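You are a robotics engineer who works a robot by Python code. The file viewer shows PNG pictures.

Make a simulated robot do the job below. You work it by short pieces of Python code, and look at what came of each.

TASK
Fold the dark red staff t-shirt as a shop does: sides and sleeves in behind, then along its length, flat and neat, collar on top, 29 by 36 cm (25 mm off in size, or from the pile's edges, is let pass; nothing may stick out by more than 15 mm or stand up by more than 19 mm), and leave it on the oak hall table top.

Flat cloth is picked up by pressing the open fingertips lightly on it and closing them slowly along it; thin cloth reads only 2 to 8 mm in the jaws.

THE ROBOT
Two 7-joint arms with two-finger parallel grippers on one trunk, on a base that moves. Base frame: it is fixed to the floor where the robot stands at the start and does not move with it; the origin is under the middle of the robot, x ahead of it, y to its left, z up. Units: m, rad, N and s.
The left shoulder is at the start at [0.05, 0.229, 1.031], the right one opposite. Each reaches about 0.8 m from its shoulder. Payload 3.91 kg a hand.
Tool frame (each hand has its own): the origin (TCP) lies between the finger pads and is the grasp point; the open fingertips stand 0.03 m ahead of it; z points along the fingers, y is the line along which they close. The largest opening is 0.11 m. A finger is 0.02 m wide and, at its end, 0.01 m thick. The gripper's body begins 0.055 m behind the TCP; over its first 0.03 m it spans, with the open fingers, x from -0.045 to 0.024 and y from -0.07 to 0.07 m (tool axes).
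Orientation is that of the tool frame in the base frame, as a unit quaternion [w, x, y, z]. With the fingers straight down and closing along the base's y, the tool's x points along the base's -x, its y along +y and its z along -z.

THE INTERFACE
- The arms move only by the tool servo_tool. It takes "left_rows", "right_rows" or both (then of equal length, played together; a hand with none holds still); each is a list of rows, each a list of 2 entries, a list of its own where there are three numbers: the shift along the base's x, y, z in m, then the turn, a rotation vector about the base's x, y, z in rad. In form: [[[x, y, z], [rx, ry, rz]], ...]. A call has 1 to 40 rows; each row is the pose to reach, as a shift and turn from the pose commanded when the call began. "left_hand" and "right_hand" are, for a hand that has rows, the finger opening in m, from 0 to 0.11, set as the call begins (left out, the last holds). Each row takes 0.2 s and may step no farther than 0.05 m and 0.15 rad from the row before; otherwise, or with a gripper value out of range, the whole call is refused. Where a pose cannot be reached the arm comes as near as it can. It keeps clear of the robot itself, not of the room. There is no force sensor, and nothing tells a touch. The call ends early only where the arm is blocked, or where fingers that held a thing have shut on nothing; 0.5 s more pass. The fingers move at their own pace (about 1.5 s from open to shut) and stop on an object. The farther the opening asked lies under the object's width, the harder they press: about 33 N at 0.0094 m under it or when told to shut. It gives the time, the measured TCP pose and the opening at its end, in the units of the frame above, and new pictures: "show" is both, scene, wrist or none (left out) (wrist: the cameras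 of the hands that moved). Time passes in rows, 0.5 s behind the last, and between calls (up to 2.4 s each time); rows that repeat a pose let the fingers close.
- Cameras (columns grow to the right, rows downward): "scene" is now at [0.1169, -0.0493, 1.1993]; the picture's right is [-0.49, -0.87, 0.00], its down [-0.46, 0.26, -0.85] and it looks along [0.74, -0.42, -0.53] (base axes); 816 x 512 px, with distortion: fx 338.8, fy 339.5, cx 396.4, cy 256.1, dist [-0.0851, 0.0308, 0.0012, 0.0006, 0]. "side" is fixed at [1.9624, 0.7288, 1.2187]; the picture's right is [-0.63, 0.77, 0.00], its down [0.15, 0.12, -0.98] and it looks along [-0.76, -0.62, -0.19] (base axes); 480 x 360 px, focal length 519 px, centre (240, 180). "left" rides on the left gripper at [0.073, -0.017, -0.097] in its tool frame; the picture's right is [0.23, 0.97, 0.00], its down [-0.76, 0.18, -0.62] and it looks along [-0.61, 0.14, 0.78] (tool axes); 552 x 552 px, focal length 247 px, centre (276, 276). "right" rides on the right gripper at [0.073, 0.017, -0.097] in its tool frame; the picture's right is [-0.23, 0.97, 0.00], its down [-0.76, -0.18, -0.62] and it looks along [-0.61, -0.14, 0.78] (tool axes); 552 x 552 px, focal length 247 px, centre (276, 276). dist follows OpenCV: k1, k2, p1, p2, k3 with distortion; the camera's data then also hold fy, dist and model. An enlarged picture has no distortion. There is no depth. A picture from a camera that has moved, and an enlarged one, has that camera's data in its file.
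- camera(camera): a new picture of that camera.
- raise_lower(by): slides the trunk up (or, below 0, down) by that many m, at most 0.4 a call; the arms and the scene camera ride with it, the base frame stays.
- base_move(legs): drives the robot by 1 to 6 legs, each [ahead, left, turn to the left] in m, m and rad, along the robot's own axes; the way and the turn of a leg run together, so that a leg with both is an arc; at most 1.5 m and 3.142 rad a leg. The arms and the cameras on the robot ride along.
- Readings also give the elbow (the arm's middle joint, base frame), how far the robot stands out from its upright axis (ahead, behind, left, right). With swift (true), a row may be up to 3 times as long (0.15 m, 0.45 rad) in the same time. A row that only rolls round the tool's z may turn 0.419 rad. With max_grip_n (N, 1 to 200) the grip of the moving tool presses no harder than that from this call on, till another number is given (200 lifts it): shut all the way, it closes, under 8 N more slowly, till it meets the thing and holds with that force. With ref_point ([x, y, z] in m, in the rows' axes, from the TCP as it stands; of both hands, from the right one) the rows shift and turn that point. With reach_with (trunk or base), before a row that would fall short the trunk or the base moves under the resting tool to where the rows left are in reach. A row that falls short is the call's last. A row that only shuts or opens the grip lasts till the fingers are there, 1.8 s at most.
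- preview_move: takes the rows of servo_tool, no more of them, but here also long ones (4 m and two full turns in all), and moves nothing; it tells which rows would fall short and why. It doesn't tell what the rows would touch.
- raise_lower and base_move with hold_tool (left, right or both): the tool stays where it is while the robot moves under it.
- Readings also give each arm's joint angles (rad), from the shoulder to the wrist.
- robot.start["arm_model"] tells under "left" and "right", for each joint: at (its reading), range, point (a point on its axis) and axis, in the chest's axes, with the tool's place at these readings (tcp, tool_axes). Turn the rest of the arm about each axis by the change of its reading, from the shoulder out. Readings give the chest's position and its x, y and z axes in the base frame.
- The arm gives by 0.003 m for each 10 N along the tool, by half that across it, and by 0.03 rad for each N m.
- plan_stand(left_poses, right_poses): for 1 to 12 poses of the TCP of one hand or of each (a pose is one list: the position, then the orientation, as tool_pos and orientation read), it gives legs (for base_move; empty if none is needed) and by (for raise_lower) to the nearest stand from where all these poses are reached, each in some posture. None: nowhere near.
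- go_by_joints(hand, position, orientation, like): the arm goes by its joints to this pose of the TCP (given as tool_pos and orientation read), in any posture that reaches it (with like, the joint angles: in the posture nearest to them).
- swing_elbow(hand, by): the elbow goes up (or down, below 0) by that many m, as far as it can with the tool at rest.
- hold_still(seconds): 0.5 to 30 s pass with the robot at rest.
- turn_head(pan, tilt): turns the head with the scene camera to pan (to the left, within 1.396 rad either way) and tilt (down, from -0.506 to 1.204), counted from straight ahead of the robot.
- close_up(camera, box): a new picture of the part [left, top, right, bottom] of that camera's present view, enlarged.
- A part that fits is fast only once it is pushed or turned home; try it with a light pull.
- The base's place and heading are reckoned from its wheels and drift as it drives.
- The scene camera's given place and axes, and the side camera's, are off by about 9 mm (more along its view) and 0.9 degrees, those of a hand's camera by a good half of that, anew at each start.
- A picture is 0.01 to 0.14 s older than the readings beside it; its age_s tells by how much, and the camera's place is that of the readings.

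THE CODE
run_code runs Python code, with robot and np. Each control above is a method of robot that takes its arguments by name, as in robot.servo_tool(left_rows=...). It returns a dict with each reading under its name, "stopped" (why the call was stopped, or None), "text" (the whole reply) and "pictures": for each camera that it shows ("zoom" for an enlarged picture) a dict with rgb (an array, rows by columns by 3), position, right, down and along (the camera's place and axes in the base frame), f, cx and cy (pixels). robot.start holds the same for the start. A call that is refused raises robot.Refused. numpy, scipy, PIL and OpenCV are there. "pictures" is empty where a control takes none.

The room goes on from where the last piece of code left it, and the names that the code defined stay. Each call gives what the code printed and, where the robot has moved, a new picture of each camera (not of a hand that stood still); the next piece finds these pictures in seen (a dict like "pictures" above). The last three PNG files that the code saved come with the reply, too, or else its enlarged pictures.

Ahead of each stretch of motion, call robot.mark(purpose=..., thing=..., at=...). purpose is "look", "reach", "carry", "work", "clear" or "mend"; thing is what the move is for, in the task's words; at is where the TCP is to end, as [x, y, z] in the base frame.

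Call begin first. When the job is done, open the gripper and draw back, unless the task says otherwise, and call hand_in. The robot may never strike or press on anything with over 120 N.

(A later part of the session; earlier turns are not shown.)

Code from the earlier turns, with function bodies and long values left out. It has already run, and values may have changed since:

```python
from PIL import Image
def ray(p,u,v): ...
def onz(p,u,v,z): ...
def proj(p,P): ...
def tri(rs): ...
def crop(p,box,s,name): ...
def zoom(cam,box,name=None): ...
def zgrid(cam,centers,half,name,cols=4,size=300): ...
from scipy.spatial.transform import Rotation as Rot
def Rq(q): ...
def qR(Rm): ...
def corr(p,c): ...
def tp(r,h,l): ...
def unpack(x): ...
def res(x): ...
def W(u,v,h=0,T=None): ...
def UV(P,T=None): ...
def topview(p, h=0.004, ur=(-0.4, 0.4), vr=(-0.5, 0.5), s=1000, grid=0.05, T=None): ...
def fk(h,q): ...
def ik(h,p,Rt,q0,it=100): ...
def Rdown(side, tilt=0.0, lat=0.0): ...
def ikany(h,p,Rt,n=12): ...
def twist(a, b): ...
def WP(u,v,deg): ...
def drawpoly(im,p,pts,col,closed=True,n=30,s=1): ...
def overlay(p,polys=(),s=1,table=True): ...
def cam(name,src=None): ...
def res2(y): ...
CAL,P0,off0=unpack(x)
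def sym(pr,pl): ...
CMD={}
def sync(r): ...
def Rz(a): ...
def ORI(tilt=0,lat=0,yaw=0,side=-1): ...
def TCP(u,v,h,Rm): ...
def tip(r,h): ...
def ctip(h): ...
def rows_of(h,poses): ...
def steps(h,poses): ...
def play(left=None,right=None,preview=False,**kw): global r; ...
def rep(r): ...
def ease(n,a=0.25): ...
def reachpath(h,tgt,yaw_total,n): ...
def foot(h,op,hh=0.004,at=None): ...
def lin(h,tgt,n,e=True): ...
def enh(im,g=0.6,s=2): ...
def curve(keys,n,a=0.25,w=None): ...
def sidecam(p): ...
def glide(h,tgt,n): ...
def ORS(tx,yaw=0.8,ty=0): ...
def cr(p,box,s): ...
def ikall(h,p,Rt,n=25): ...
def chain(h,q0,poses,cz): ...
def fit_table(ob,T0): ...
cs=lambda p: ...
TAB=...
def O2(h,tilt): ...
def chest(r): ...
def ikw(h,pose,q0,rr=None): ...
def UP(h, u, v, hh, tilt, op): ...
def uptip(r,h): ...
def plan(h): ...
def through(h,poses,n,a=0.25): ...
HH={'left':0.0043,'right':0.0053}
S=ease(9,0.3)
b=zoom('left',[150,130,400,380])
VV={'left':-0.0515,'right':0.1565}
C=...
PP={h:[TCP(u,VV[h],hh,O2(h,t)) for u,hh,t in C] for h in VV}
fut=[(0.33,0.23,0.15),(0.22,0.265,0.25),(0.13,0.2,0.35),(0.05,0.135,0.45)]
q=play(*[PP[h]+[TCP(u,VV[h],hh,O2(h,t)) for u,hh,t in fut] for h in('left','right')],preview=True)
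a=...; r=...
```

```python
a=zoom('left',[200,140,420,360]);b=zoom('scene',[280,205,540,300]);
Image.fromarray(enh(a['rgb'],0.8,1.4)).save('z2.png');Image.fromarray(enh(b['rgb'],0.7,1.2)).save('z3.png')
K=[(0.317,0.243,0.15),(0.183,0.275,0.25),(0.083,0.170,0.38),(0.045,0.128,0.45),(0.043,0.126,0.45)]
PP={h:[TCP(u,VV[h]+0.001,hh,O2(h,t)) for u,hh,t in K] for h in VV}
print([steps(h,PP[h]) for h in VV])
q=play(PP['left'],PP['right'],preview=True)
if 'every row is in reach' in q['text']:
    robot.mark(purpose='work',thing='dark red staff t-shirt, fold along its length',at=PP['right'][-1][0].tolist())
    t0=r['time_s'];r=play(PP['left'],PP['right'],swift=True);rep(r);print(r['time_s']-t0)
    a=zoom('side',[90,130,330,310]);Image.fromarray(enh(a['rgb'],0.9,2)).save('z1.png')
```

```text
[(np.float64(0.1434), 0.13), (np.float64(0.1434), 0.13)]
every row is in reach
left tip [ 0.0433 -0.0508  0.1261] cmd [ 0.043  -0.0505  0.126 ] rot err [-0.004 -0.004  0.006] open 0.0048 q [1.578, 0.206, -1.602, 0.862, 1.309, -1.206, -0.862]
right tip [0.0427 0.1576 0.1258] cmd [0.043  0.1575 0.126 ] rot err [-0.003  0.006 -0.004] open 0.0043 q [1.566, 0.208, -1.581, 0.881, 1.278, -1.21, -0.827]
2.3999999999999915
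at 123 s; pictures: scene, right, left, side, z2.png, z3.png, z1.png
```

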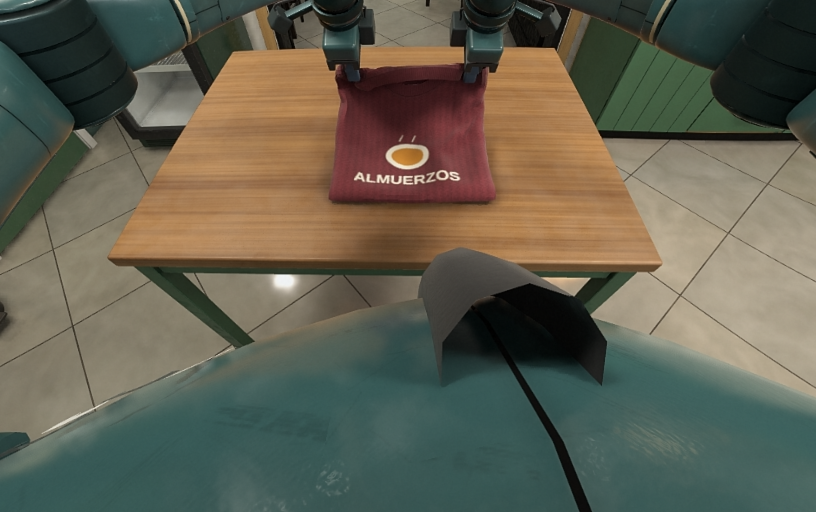

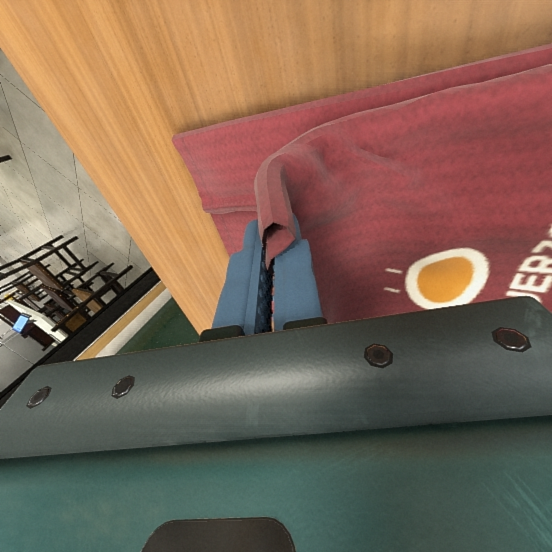

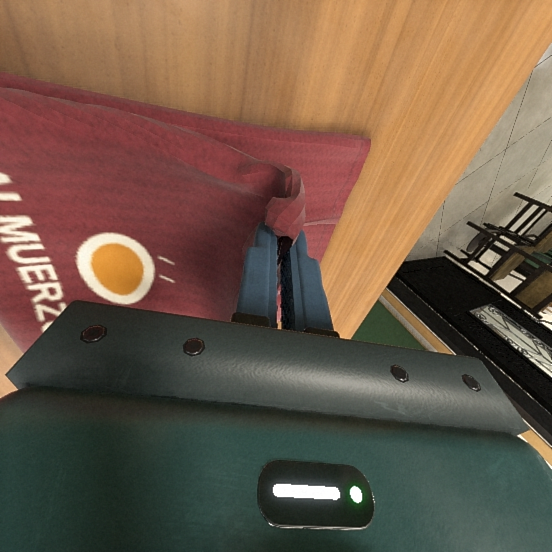

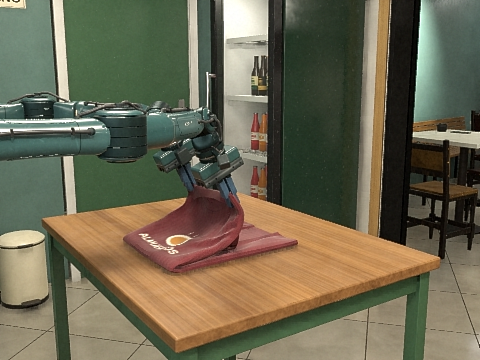

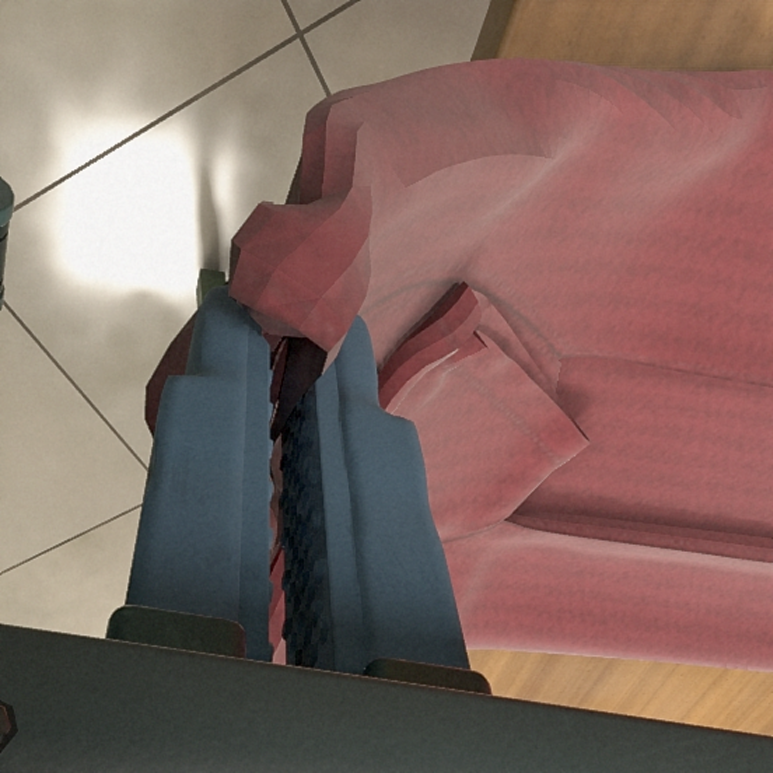

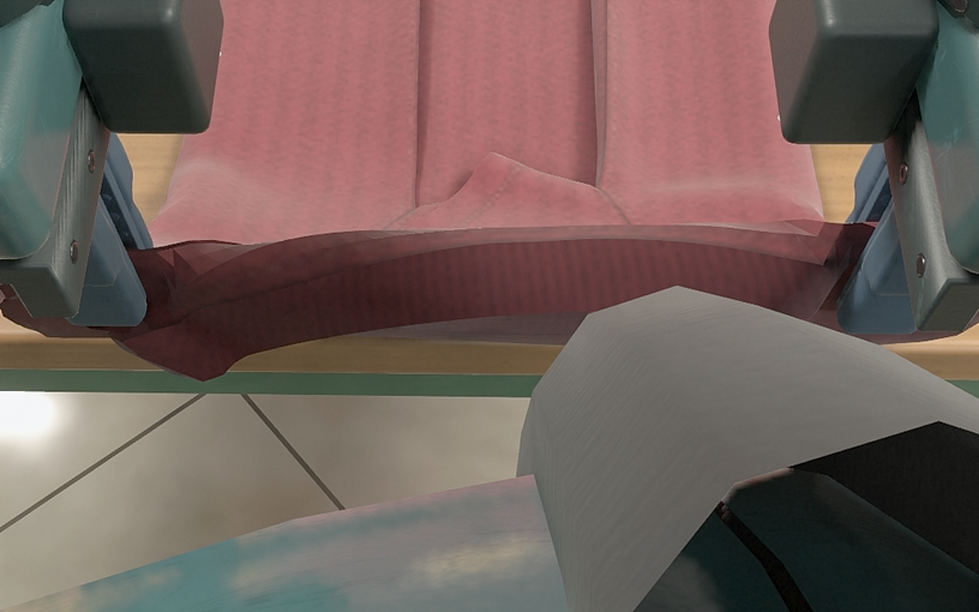

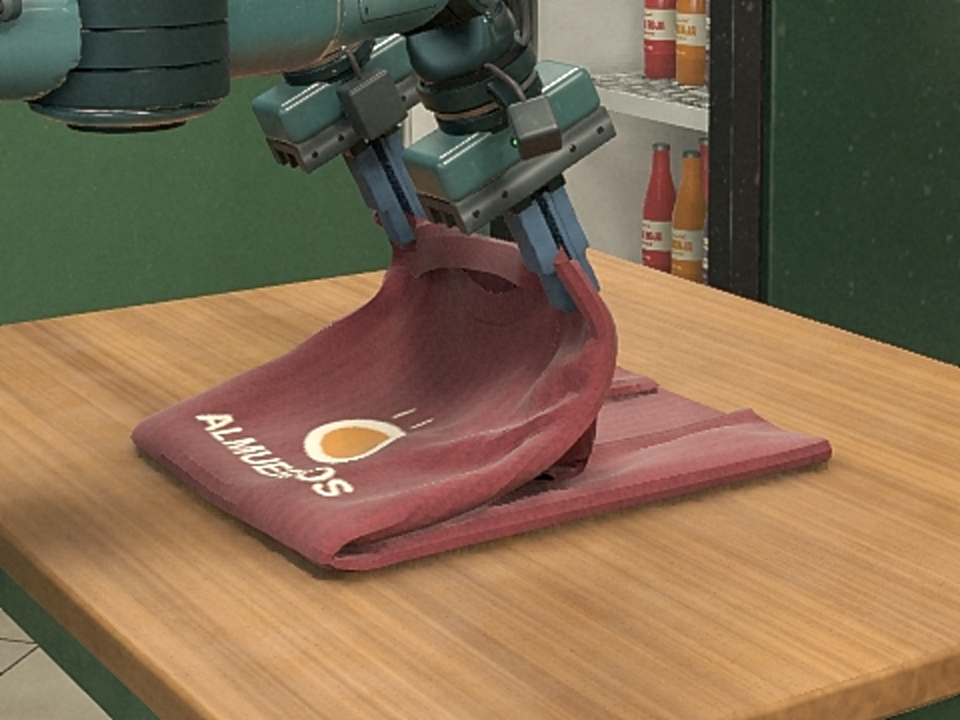

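```python
print(r['chest position'])
a=zoom('side',[170,200,260,280]);b=zoom('side',[115,205,205,280]);Image.fromarray(np.hstack([enh(b['rgb'],0.7,1.8),enh(a['rgb'],0.6,1.8)])).save('z1.png')
a=zoom('scene',[290,50,540,215]);Image.fromarray(enh(a['rgb'],0.75,1.6)).save('z2.png')
zs=cs(zoom('scene',[220,25,620,276]))
Image.fromarray(topview(zs,h=0.02,ur=(-.2,.35),vr=(-.15,.3),s=1600)).save('z3.png')
```

```text
[1.6811, -0.3385, 1.1279]
at 124 s; pictures: z1.png, z2.png, z3.png
```

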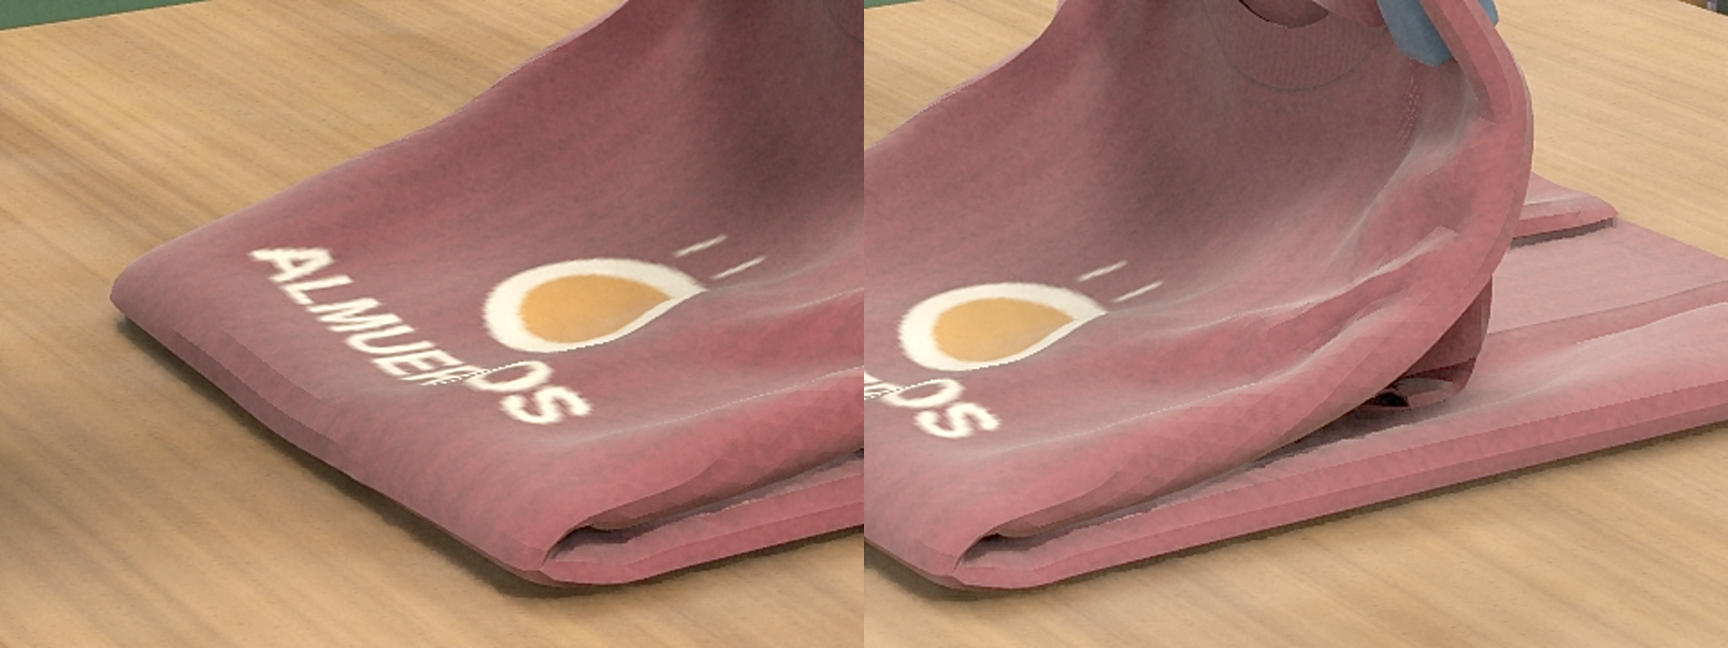

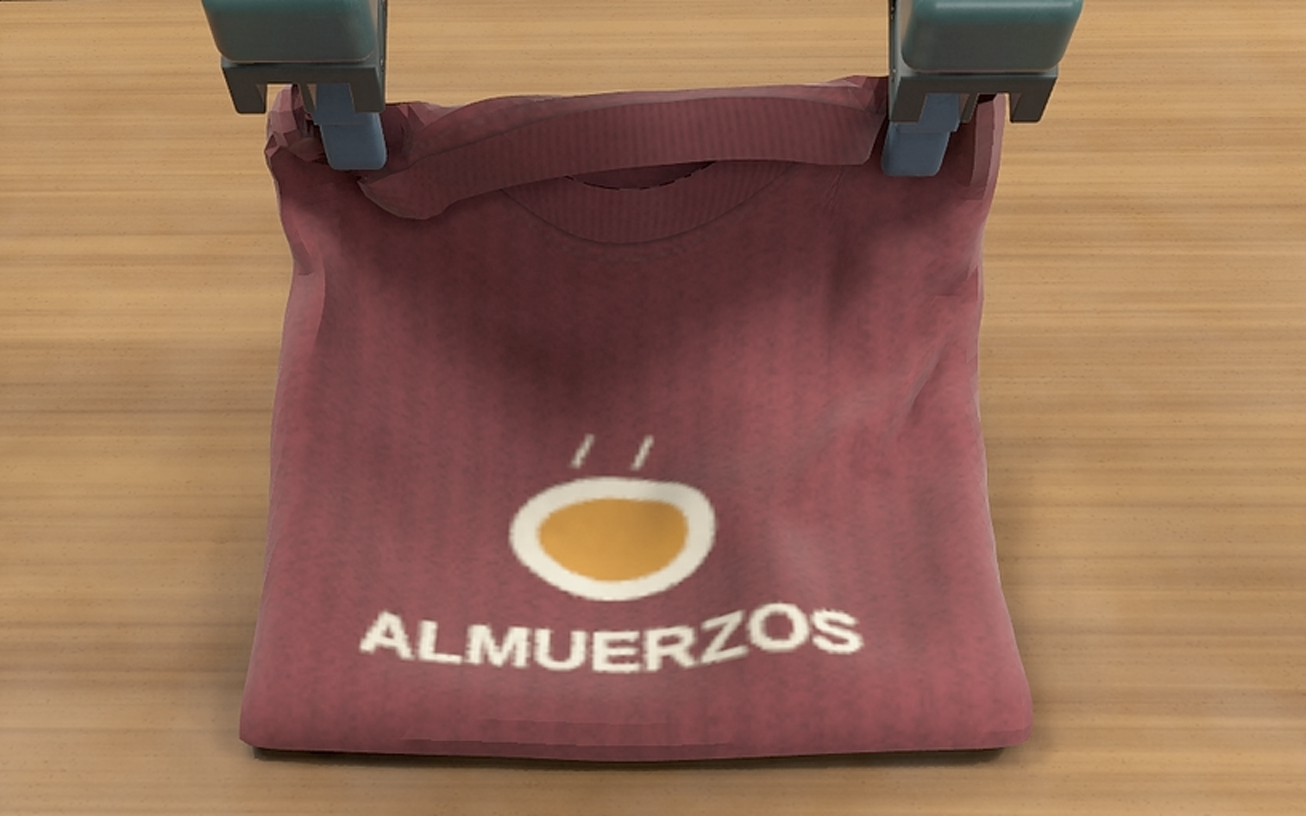

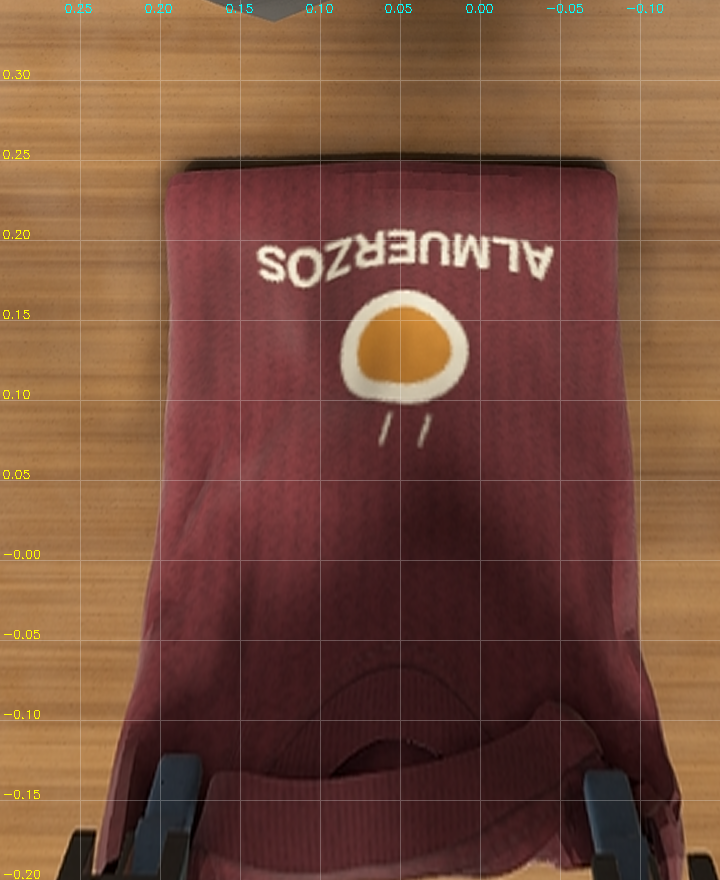

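```python
za=cs(zoom('scene',[335,125,485,219]));zb=sidecam(zoom('side',[120,210,210,277]))
zr=corr(zoom('right',[372,200,552,380]),CAL['right']);zl=corr(zoom('left',[0,160,180,340]),CAL['left'])
Image.fromarray(za['rgb']).save('z1.png');Image.fromarray(enh(zb['rgb'],0.8,2)).save('z2.png');Image.fromarray(np.hstack([zl['rgb'],zr['rgb']])).save('z3.png')
```

```text
at 124 s; pictures: z1.png, z2.png, z3.png
```

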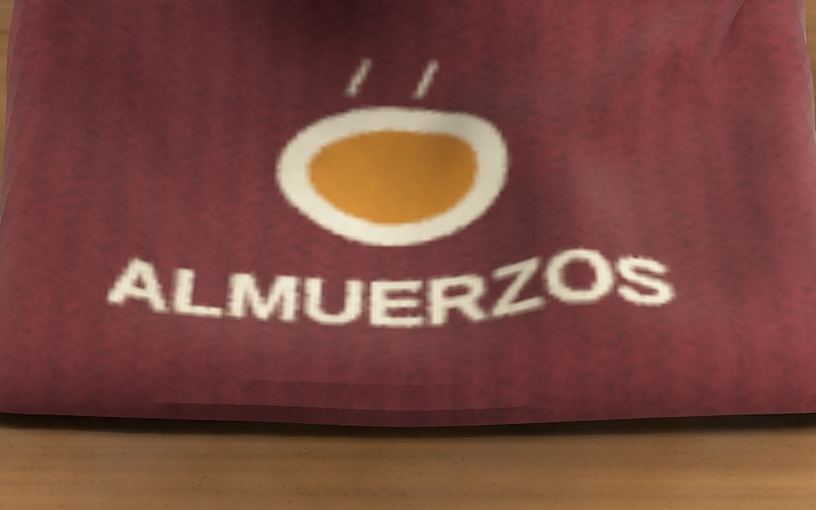

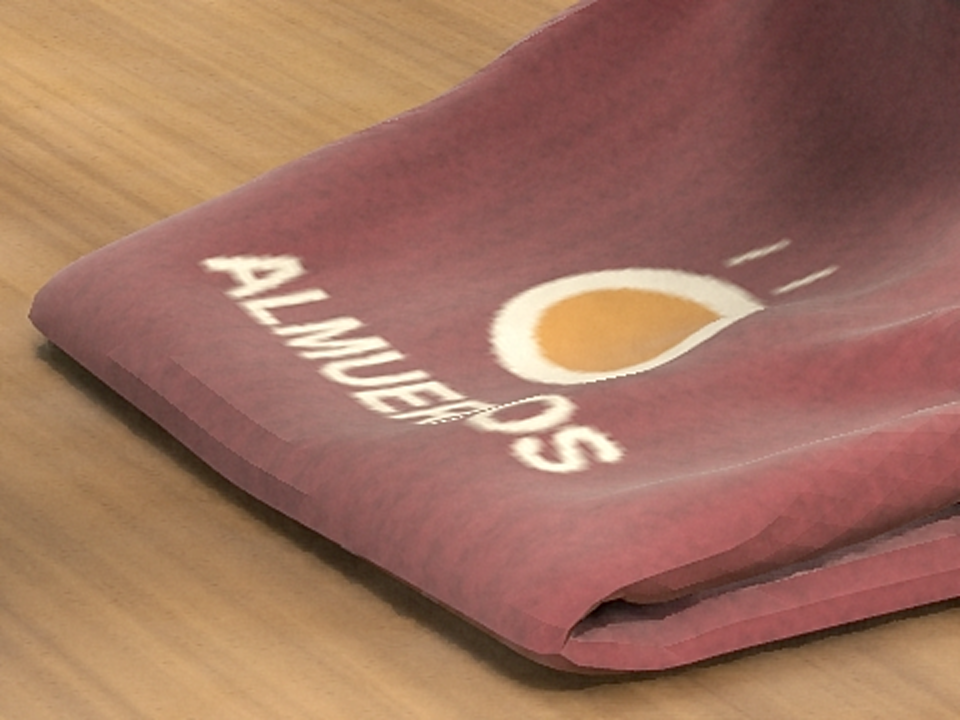

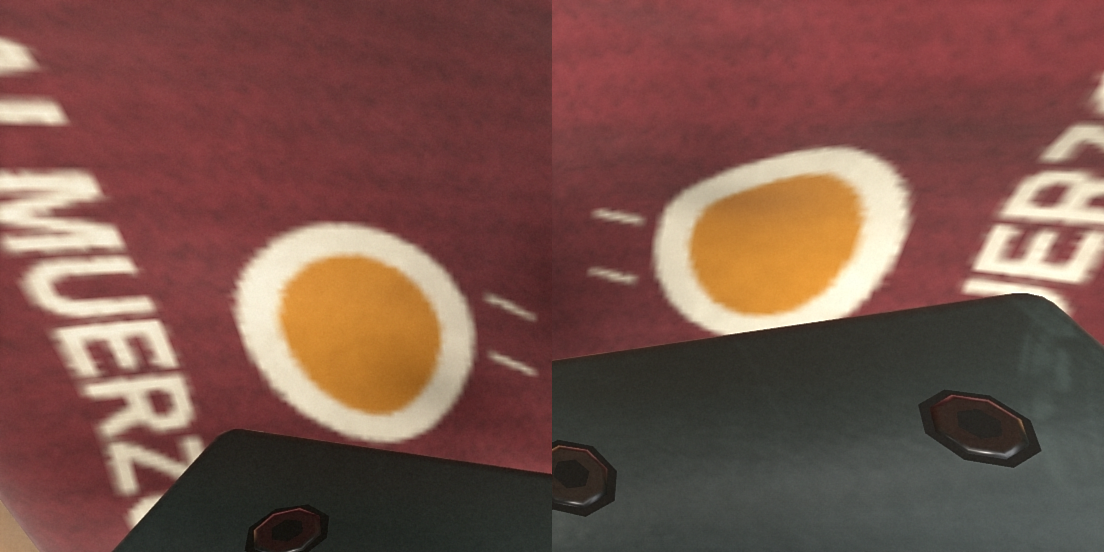

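```python
for n,a,b in(('A foot',(110,301),(203,262)),('A top',(137,259),(297,260)),('E foot',(372,324),(365,397)),('O',(578,276),(525,413)),('S',(645,281),(567,448)),('logo',(393,176),(625,330)),('steam L',(358,77),(760,252)),('steam R',(427,79),(805,280)),('logo rim R',(497,128),(760,308))):
    P,e=tri([ray(za,*a),ray(zb,b[0]/2,b[1]/2)]);print(n,UV(P).round(4),np.round(e,4))
c_=cam('scene');s_=sidecam(seen['side'])
for n,a,b in(('corner L',(329.5,199),(30,318)),('corner R',(495,199),(562,655))):
    P,e=tri([ray(c_,*a),ray(zb,b[0]/2,b[1]/2)]);print(n,UV(P).round(4),np.round(e,4))
print('hem R',UV(onz(cam('right'),173,138,TAB['z']+.012)).round(3),'hem L',UV(onz(cam('left'),371,140,TAB['z']+.01)).round(3))
```

```text
A foot [ 0.2034 -0.0431  0.0275] [0.0002 0.0002]
A top [ 0.1823 -0.0364  0.026 ] [0.0002 0.0002]
E foot [0.2009 0.0413 0.016 ] [0.0004 0.0004]
O [0.1928 0.1076 0.0293] [0.0003 0.0003]
S [0.1935 0.1292 0.0277] [0.0002 0.0002]
logo [0.1375 0.0476 0.0226] [0.0001 0.0001]
steam L [0.0949 0.035  0.0308] [0.0002 0.0002]
steam R [0.0961 0.0593 0.0305] [0.0001 0.0001]
logo rim R [0.1223 0.0832 0.0329] [0.0018 0.0018]
corner L [ 0.2303 -0.0863  0.0076] [0.0011 0.0011]
corner R [0.2293 0.1974 0.0102] [0.0001 0.0001]
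hem R [-0.127  0.198  0.012] hem L [-0.118 -0.093  0.01 ]
at 124 s; pictures: none, as the robot has not moved
```

```python
robot.mark(purpose='work',thing='dark red staff t-shirt, fold along its length',at=TCP(-0.05,0.157,0.03,O2('right',-.25))[0].tolist())
r=robot.base_move(legs=[[0.24,0,0]],hold_tool='both');print(r['stopped']);rep(r);print(UV(r['chest position']))
sync(r)
Image.fromarray(overlay(cam('scene',r['pictures']),[],1.5)).save('z1.png')
C=curve([(0.043,0.126,0.45),(0.005,0.09,0.15),(-0.027,0.058,-0.1),(-0.046,0.036,-0.25)],9,a=0.3,w=[1,1,.15])
PP={h:[TCP(u,VV[h]+0.001,hh,O2(h,t)) for u,hh,t in C] for h in VV}
print([steps(h,PP[h]) for h in VV])
q=play(*[PP[h]+[TCP(-0.06,VV[h],0.03,O2(h,-.25)),TCP(-0.14,VV[h],0.035,O2(h,.05))] for h in('left','right')],preview=True)
```

```text
None
left tip [ 0.0445 -0.05    0.1254] cmd [ 0.043  -0.0505  0.126 ] rot err [-0.001 -0.005  0.007] open 0.0048 q [1.604, 0.649, -1.635, 2.091, 1.127, -1.468, -0.098]
right tip [0.0442 0.1578 0.1254] cmd [0.043  0.1575 0.126 ] rot err [ 0.001 -0.    -0.004] open 0.0043 q [1.59, 0.63, -1.621, 2.091, 1.115, -1.491, -0.073]
[0.50578397 0.05977927 0.33202811]
[(np.float64(0.0202), 0.101), (np.float64(0.0202), 0.101)]
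every row is in reach
at 129 s; pictures: scene, side, z1.png
```

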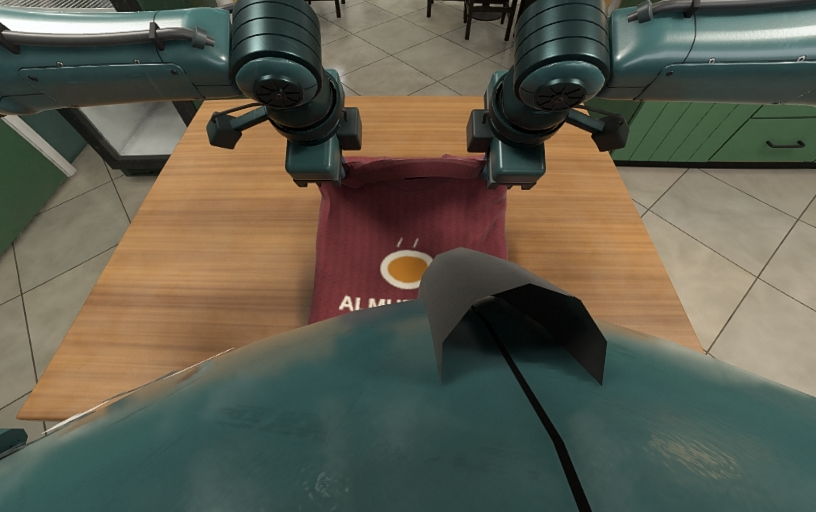

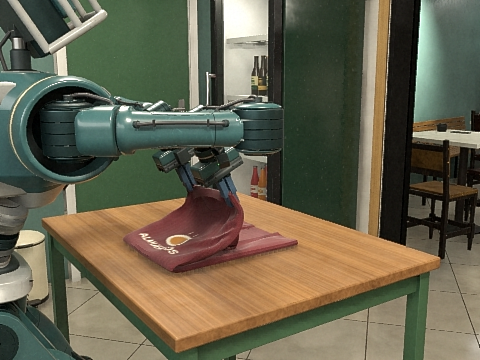

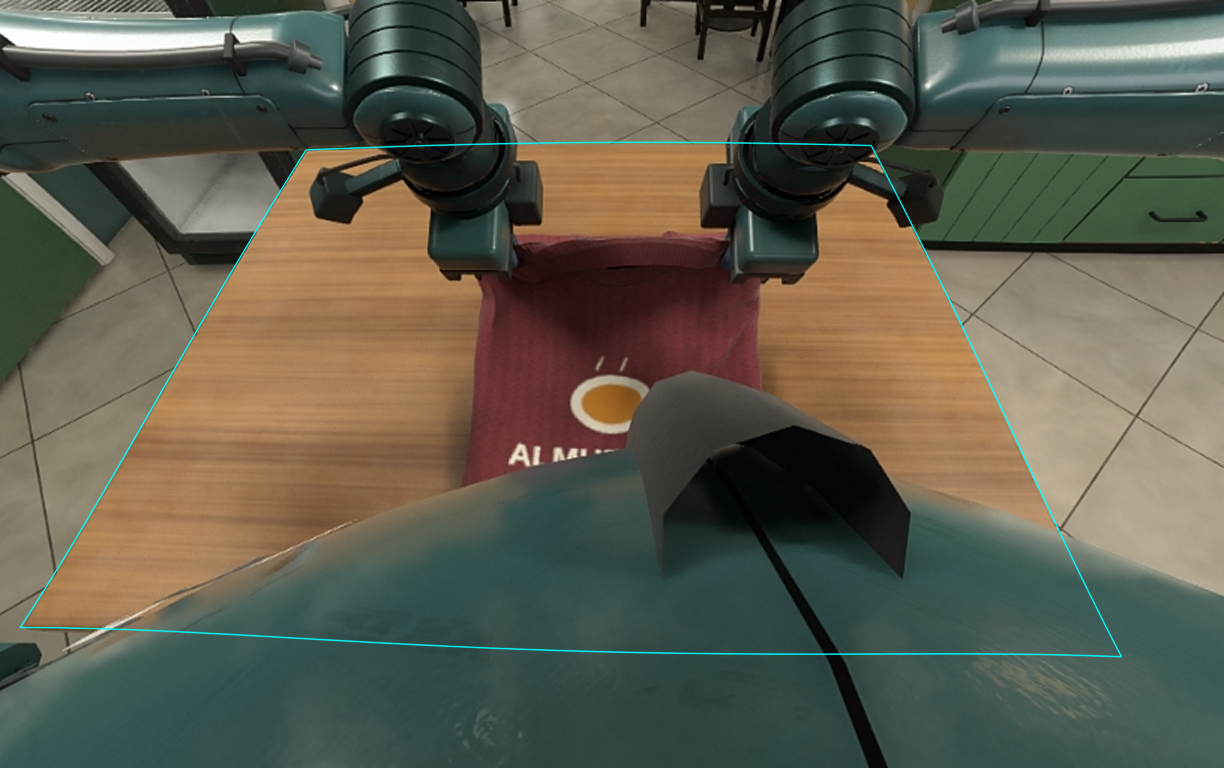

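```python
r=play(PP['left'],PP['right']);rep(r)
a=zoom('side',[115,185,315,295]);Image.fromarray(enh(a['rgb'],0.8,2.4)).save('z1.png')
a=zoom('scene',[300,140,530,290]);Image.fromarray(enh(a['rgb'],0.75,1.5)).save('z2.png')
a=zoom('right',[100,100,420,420]);b=zoom('left',[130,100,450,420]);Image.fromarray(enh(np.hstack([b['rgb'],a['rgb']]),0.85,1.5)).save('z3.png')
```

```text
left tip [-0.0458 -0.0498  0.0362] cmd [-0.046  -0.0505  0.036 ] rot err [ 0.006 -0.    -0.004] open 0.0048 q [1.429, 0.185, -1.585, 0.815, 1.644, -1.644, -0.949]
right tip [-0.0463  0.1567  0.0367] cmd [-0.046   0.1575  0.036 ] rot err [-0.002  0.007  0.001] open 0.0043 q [1.422, 0.185, -1.569, 0.826, 1.632, -1.646, -0.922]
at 133 s; pictures: scene, right, left, side, z1.png, z2.png, z3.png
```

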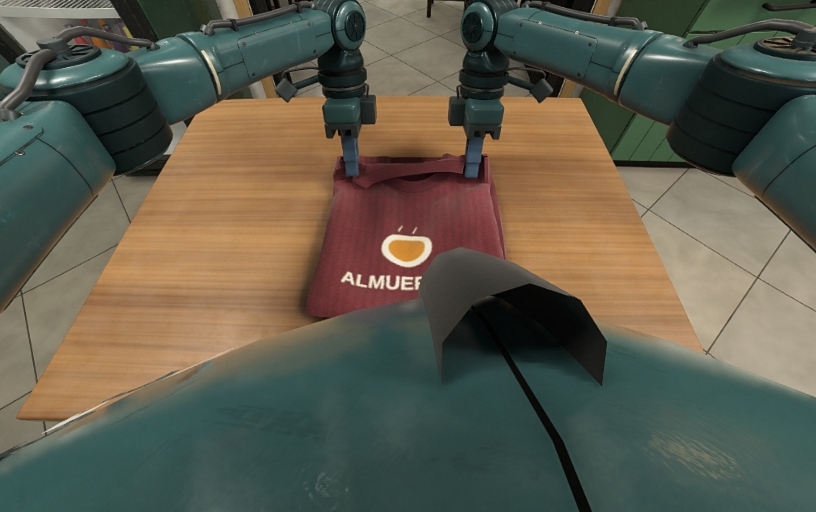

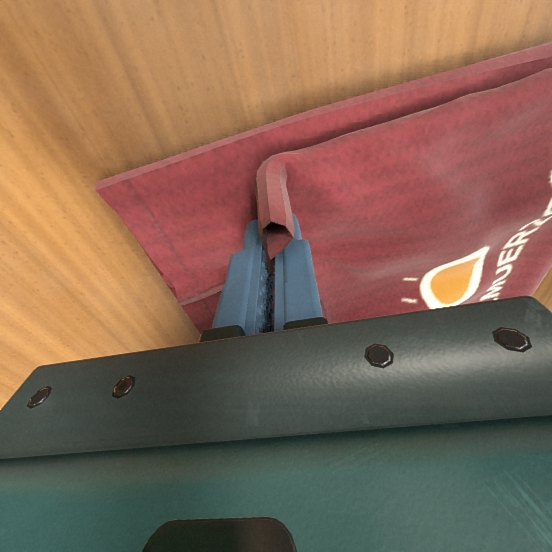

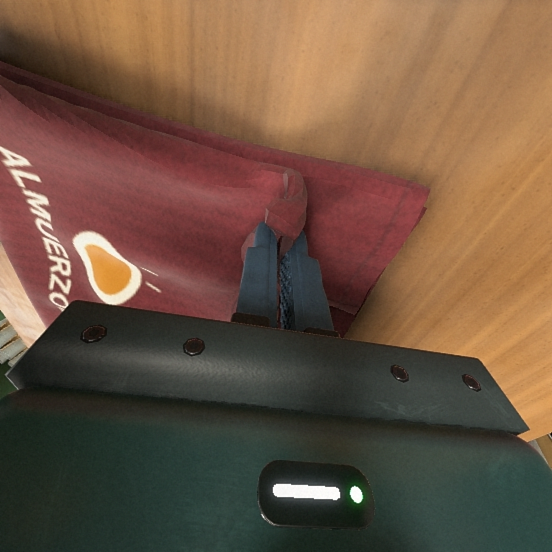

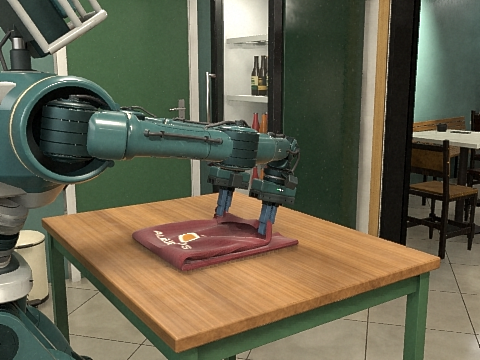

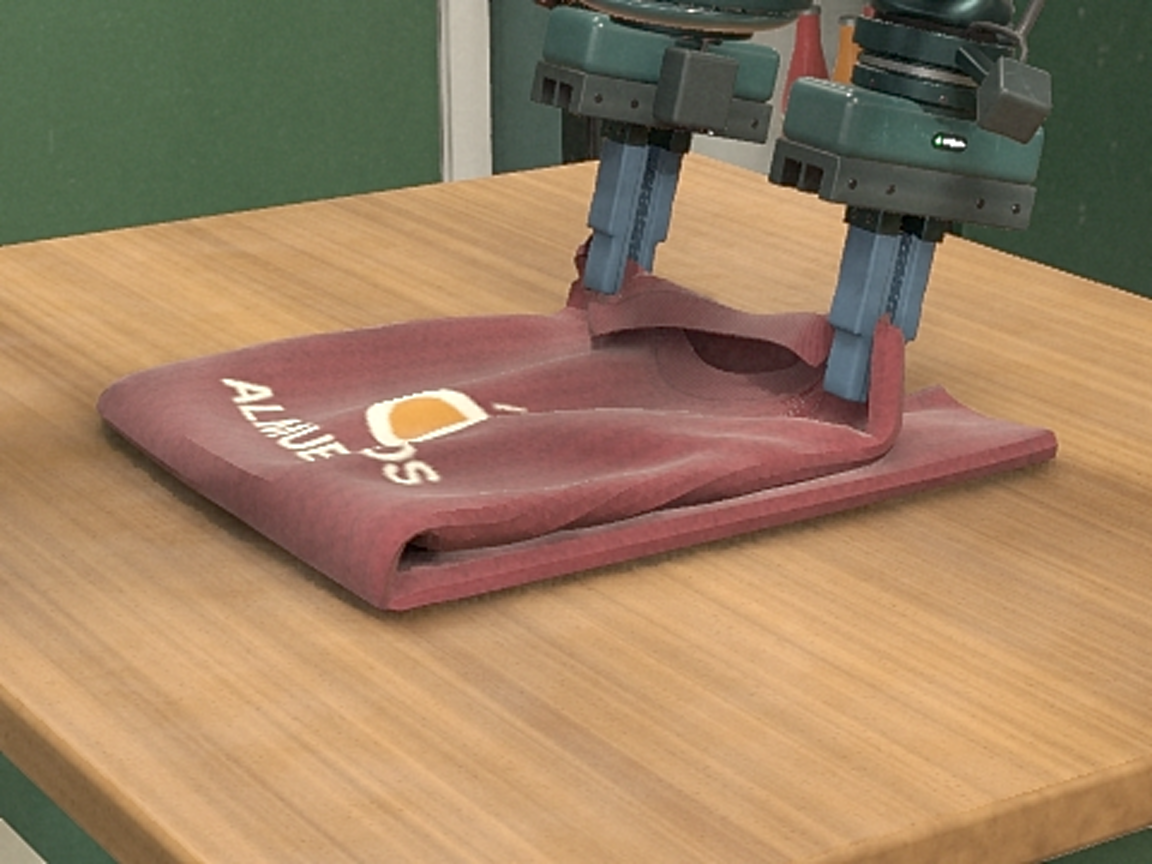

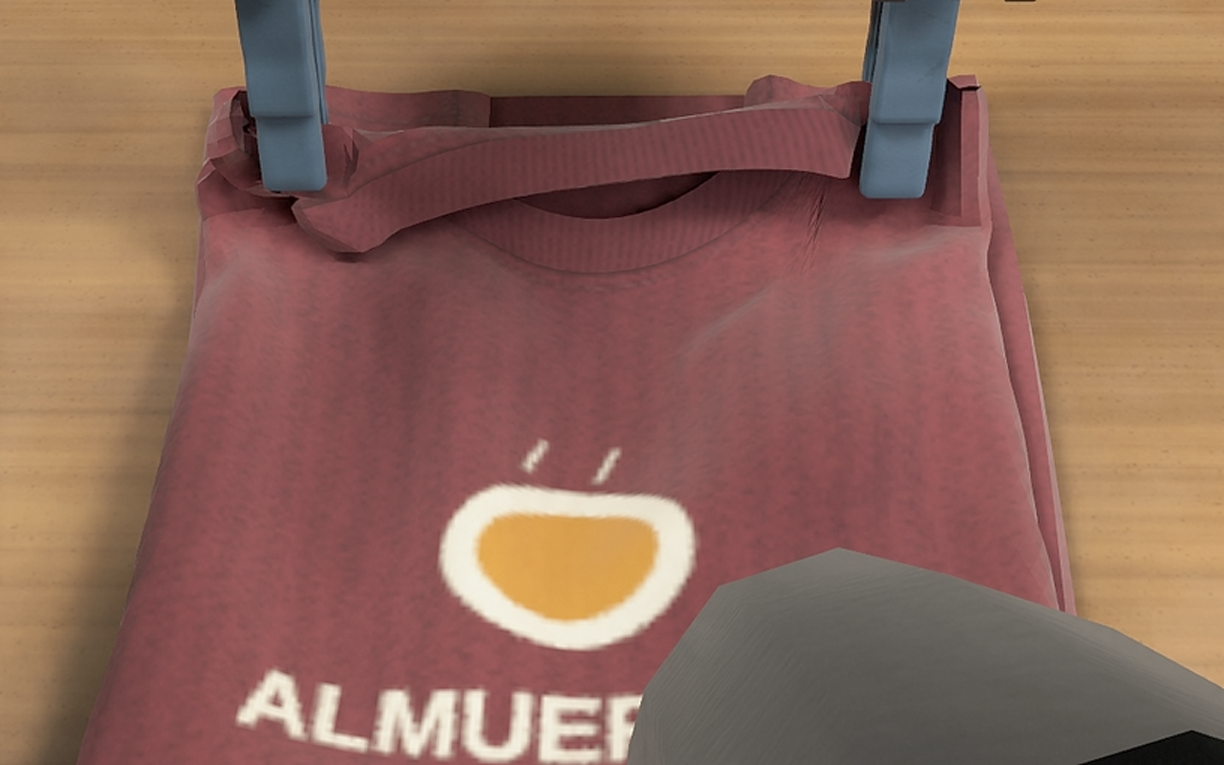

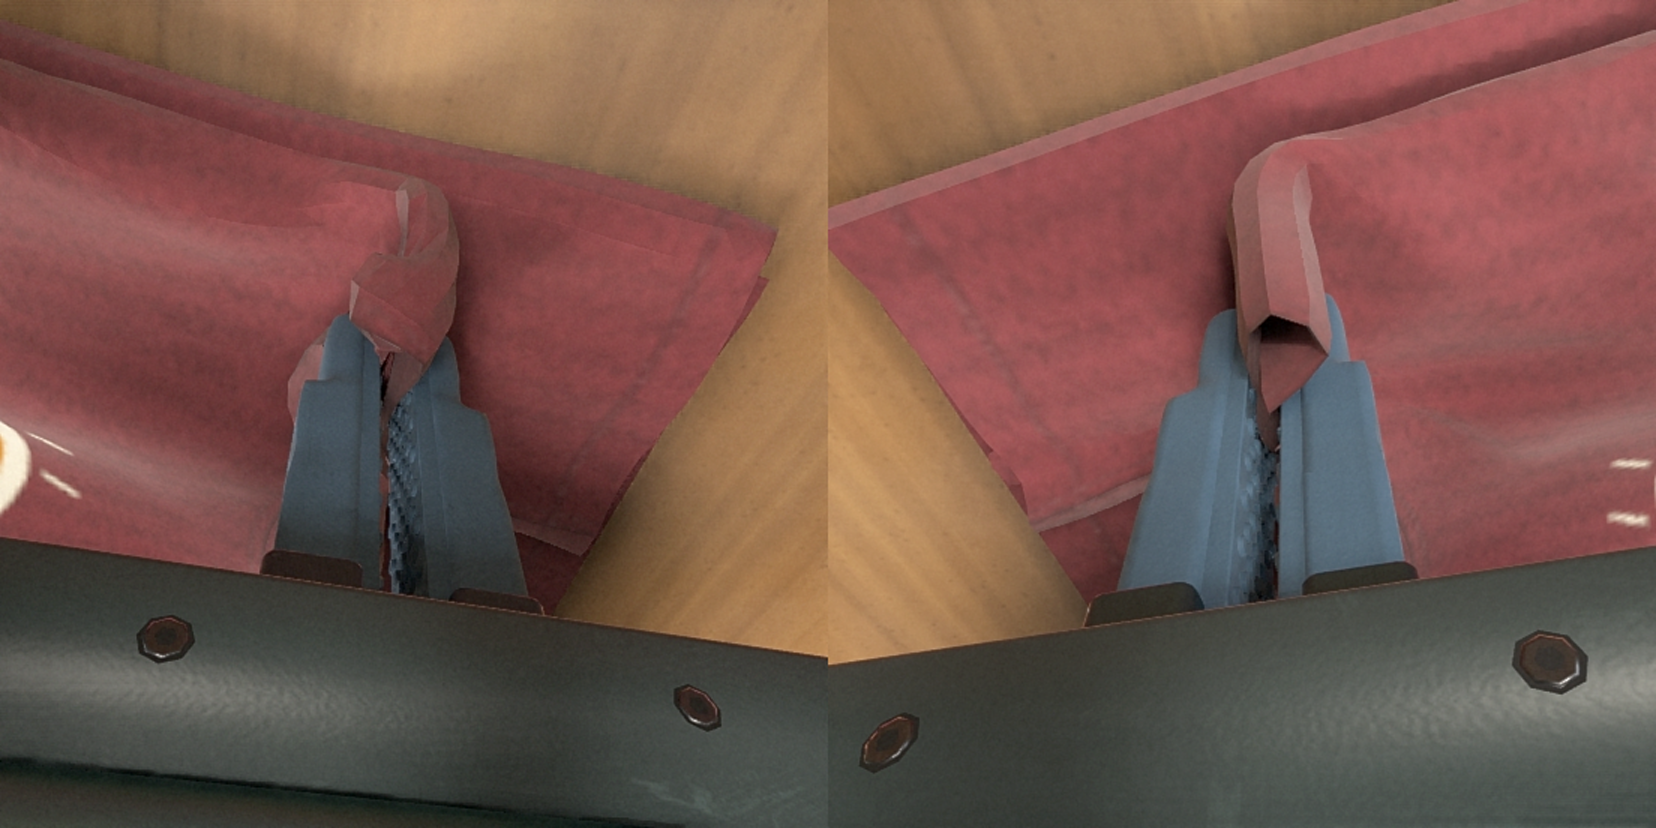

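```python
za=cs(zoom('scene',[300,210,480,323]));zb=sidecam(zoom('side',[125,210,215,277]))
Image.fromarray(za['rgb']).save('z1.png');Image.fromarray(enh(zb['rgb'],0.8,2)).save('z2.png')
zc=sidecam(zoom('side',[200,205,305,284]));Image.fromarray(enh(zc['rgb'],0.8,2)).save('z3.png')
```

```text
at 136 s; pictures: z1.png, z2.png, z3.png
```

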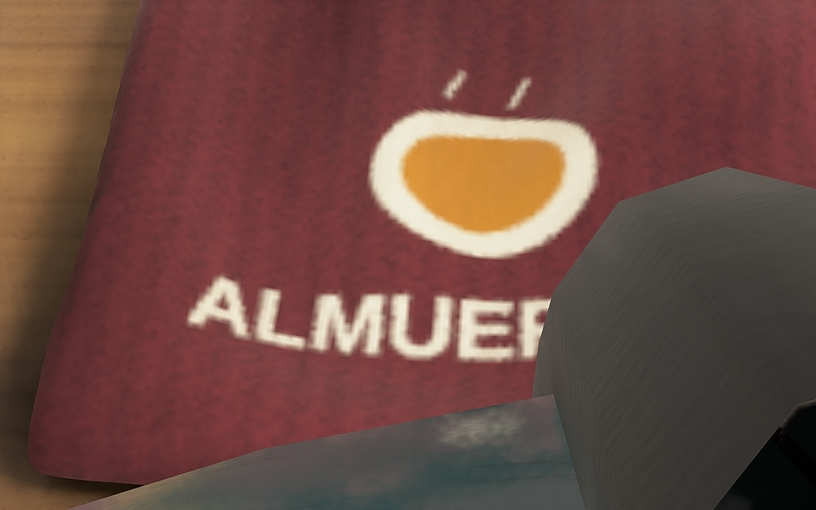

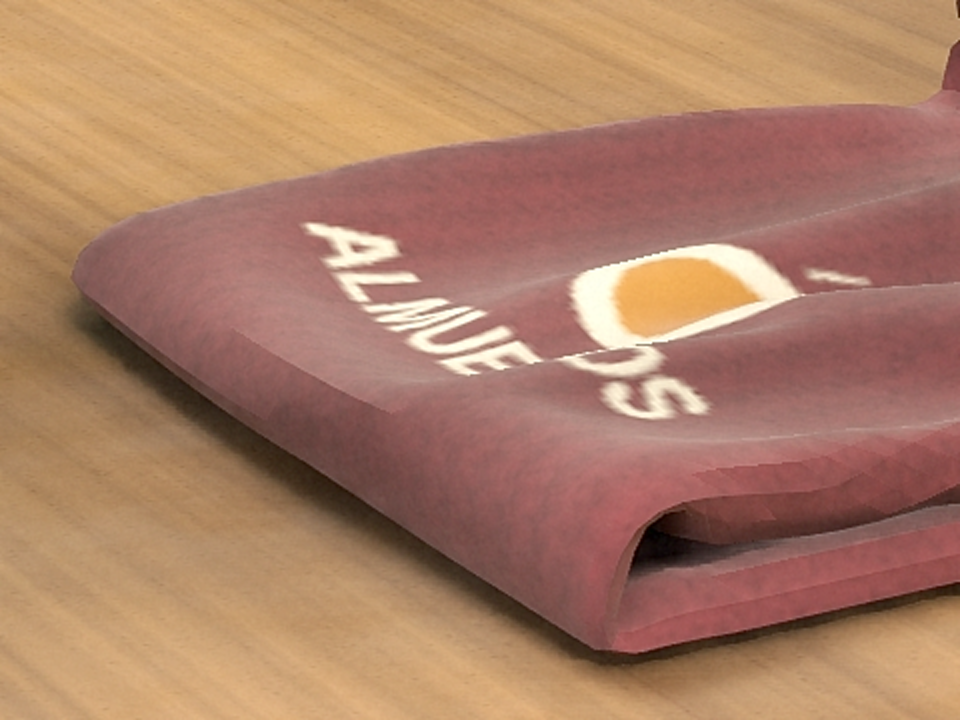

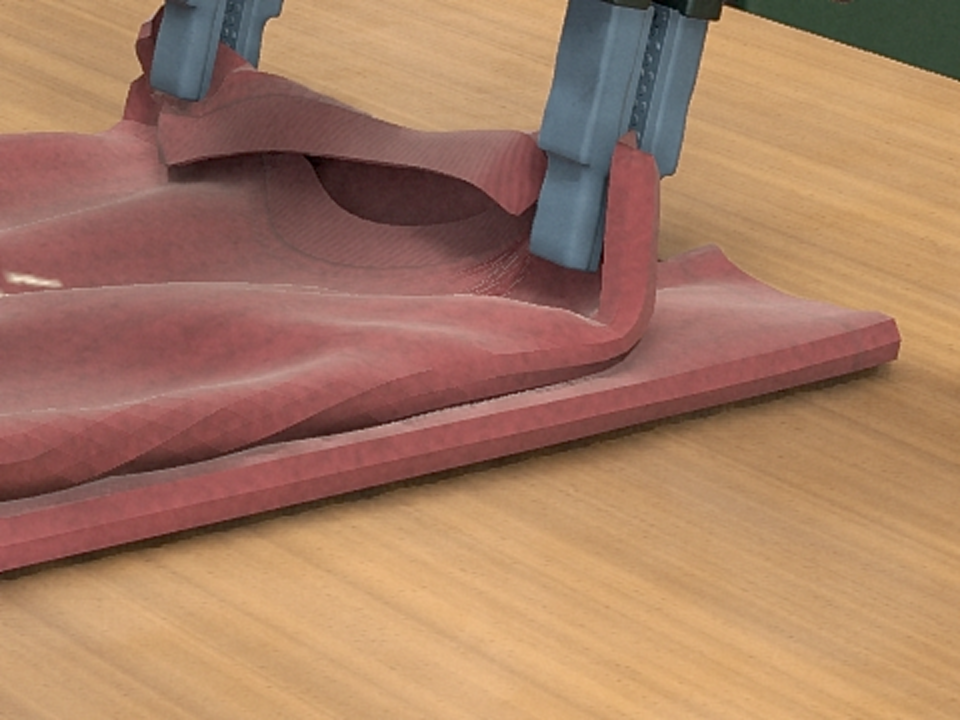

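```python
for n,a,b in(('A foot',(190,322),(304,226)),('A top',(222,278),(375,232)),('E foot',(460,358),(452,367)),('logo',(484,183),(685,298)),('steam L',(455,85),(835,277)),('corner L',(30,468),(73,275))):
    P,e=tri([ray(za,*a),ray(zb,b[0]/2,b[1]/2)]);print(n,UV(P).round(4),np.round(e,4))
def onv(p,u_,v_,vv):
    o,d=ray(p,u_,v_);a=UV(o);b=UV(o+d)-a;return a+b*(vv-a[1])/b[1]
for n,q_,vv in(('corner R low',(610,650),.197),('corner R top',(680,490),.185),('fold mid top',(395,412),.09),('ridge',(860,287),.09),('left side top',(720,110),-.065)):
    print(n,onv(zb,q_[0]/2,q_[1]/2,vv).round(4))
for n,q_,vv in(('hem R',(898,345),.196),('shoulder R top',(630,135),.186),('shoulder bend',(635,350),.186),('puff',(710,247),.11)):
    print(n,onv(zc,q_[0]/2,q_[1]/2,vv).round(4))
print('hem R',UV(onz(cam('right'),95,186,TAB['z']+.01)).round(3),'hem L',UV(onz(cam('left'),430,189,TAB['z']+.01)).round(3))
print('top edge R',UV(onz(cam('right'),400,115,TAB['z']+.03)).round(3),'low edge R',UV(onz(cam('right'),380,90,TAB['z']+.008)).round(3))
print('top edge L',UV(onz(cam('left'),170,135,TAB['z']+.03)).round(3),'low edge L',UV(onz(cam('left'),170,122,TAB['z']+.008)).round(3))
```

```text
A foot [ 0.1625 -0.0445  0.0292] [0.0003 0.0003]
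A top [ 0.1465 -0.0366  0.0274] [0.0012 0.0012]
E foot [0.1655 0.0397 0.016 ] [0.001 0.001]
logo [0.1065 0.0463 0.0248] [0.0005 0.0005]
steam L [0.0603 0.0358 0.019 ] [0. 0.]
corner L [ 0.2039 -0.0916  0.0117] [0.0001 0.0001]
corner R low [0.2061 0.197  0.0063]
corner R top [0.1829 0.185  0.0325]
fold mid top [0.2027 0.09   0.0267]
ridge [0.0845 0.09   0.0347]
left side top [ 0.0364 -0.065   0.0339]
hem R [-0.1243  0.196   0.0092]
shoulder R top [-0.038   0.186   0.0806]
shoulder bend [-0.0404  0.186   0.0204]
puff [-0.1252  0.11    0.0158]
hem R [-0.125  0.199  0.01 ] hem L [-0.118 -0.092  0.01 ]
top edge R [0.028 0.193 0.03 ] low edge R [0.031 0.203 0.008]
top edge L [ 0.024 -0.085  0.03 ] low edge L [ 0.038 -0.087  0.008]
at 136 s; pictures: none, as the robot has not moved
```

```python
def NEAR(h,u,v,hh,tilt,op):
    Rm=O2(h,tilt);fw=W(-1,0)-W(0,0);y=Rm[:,1]*np.sign(Rm[:,1]@fw)
    return (W(u,v,hh)+y*op/2-0.03*Rm[:,2],Rm)
K=[(-0.044,0.036,-0.22,0.025),(-0.045,0.036,-0.17,0.04),(-0.046,0.035,-0.12,0.055),(-0.048,0.034,-0.07,0.07),(-0.051,0.033,-0.02,0.085),(-0.056,0.033,0.02,0.095),(-0.064,0.032,0.06,0.095),(-0.076,0.031,0.1,0.095),(-0.09,0.031,0.14,0.095),(-0.104,0.032,0.18,0.095),(-0.112,0.042,0.2,0.095),(-0.11,0.07,0.2,0.095),(-0.095,0.09,0.18,0.095)]
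PP={h:[NEAR(h,u,VV[h]+0.001,hh,t,op) for u,hh,t,op in K] for h in VV}
print([steps(h,PP[h]) for h in VV])
q=play(PP['left'],PP['right'],preview=True)
if 'every row is in reach' in q['text']:
    robot.mark(purpose='clear',thing='dark red staff t-shirt, lay the shoulders flat and let go',at=PP['right'][-1][0].tolist())
    r=play(PP['left'],PP['right'],left_hand=0.095,right_hand=0.095);rep(r)
    a=zoom('side',[115,185,315,295]);Image.fromarray(enh(a['rgb'],0.8,2.4)).save('z1.png')
    a=zoom('scene',[300,130,530,280]);Image.fromarray(enh(a['rgb'],0.75,1.5)).save('z2.png')
```

```text
[(np.float64(0.0281), 0.05), (np.float64(0.0281), 0.05)]
every row is in reach
left tip [-0.142  -0.0508  0.099 ] cmd [-0.1417 -0.0505  0.0985] rot err [ 0.     0.002 -0.003] open 0.0955 q [1.553, 0.201, -1.593, 0.848, 1.466, -1.395, -0.922]
right tip [-0.1418  0.1575  0.0987] cmd [-0.1417  0.1575  0.0985] rot err [0.    0.006 0.005] open 0.0946 q [1.559, 0.204, -1.609, 0.867, 1.473, -1.384, -0.89]
at 142 s; pictures: scene, right, left, side, z1.png, z2.png
```

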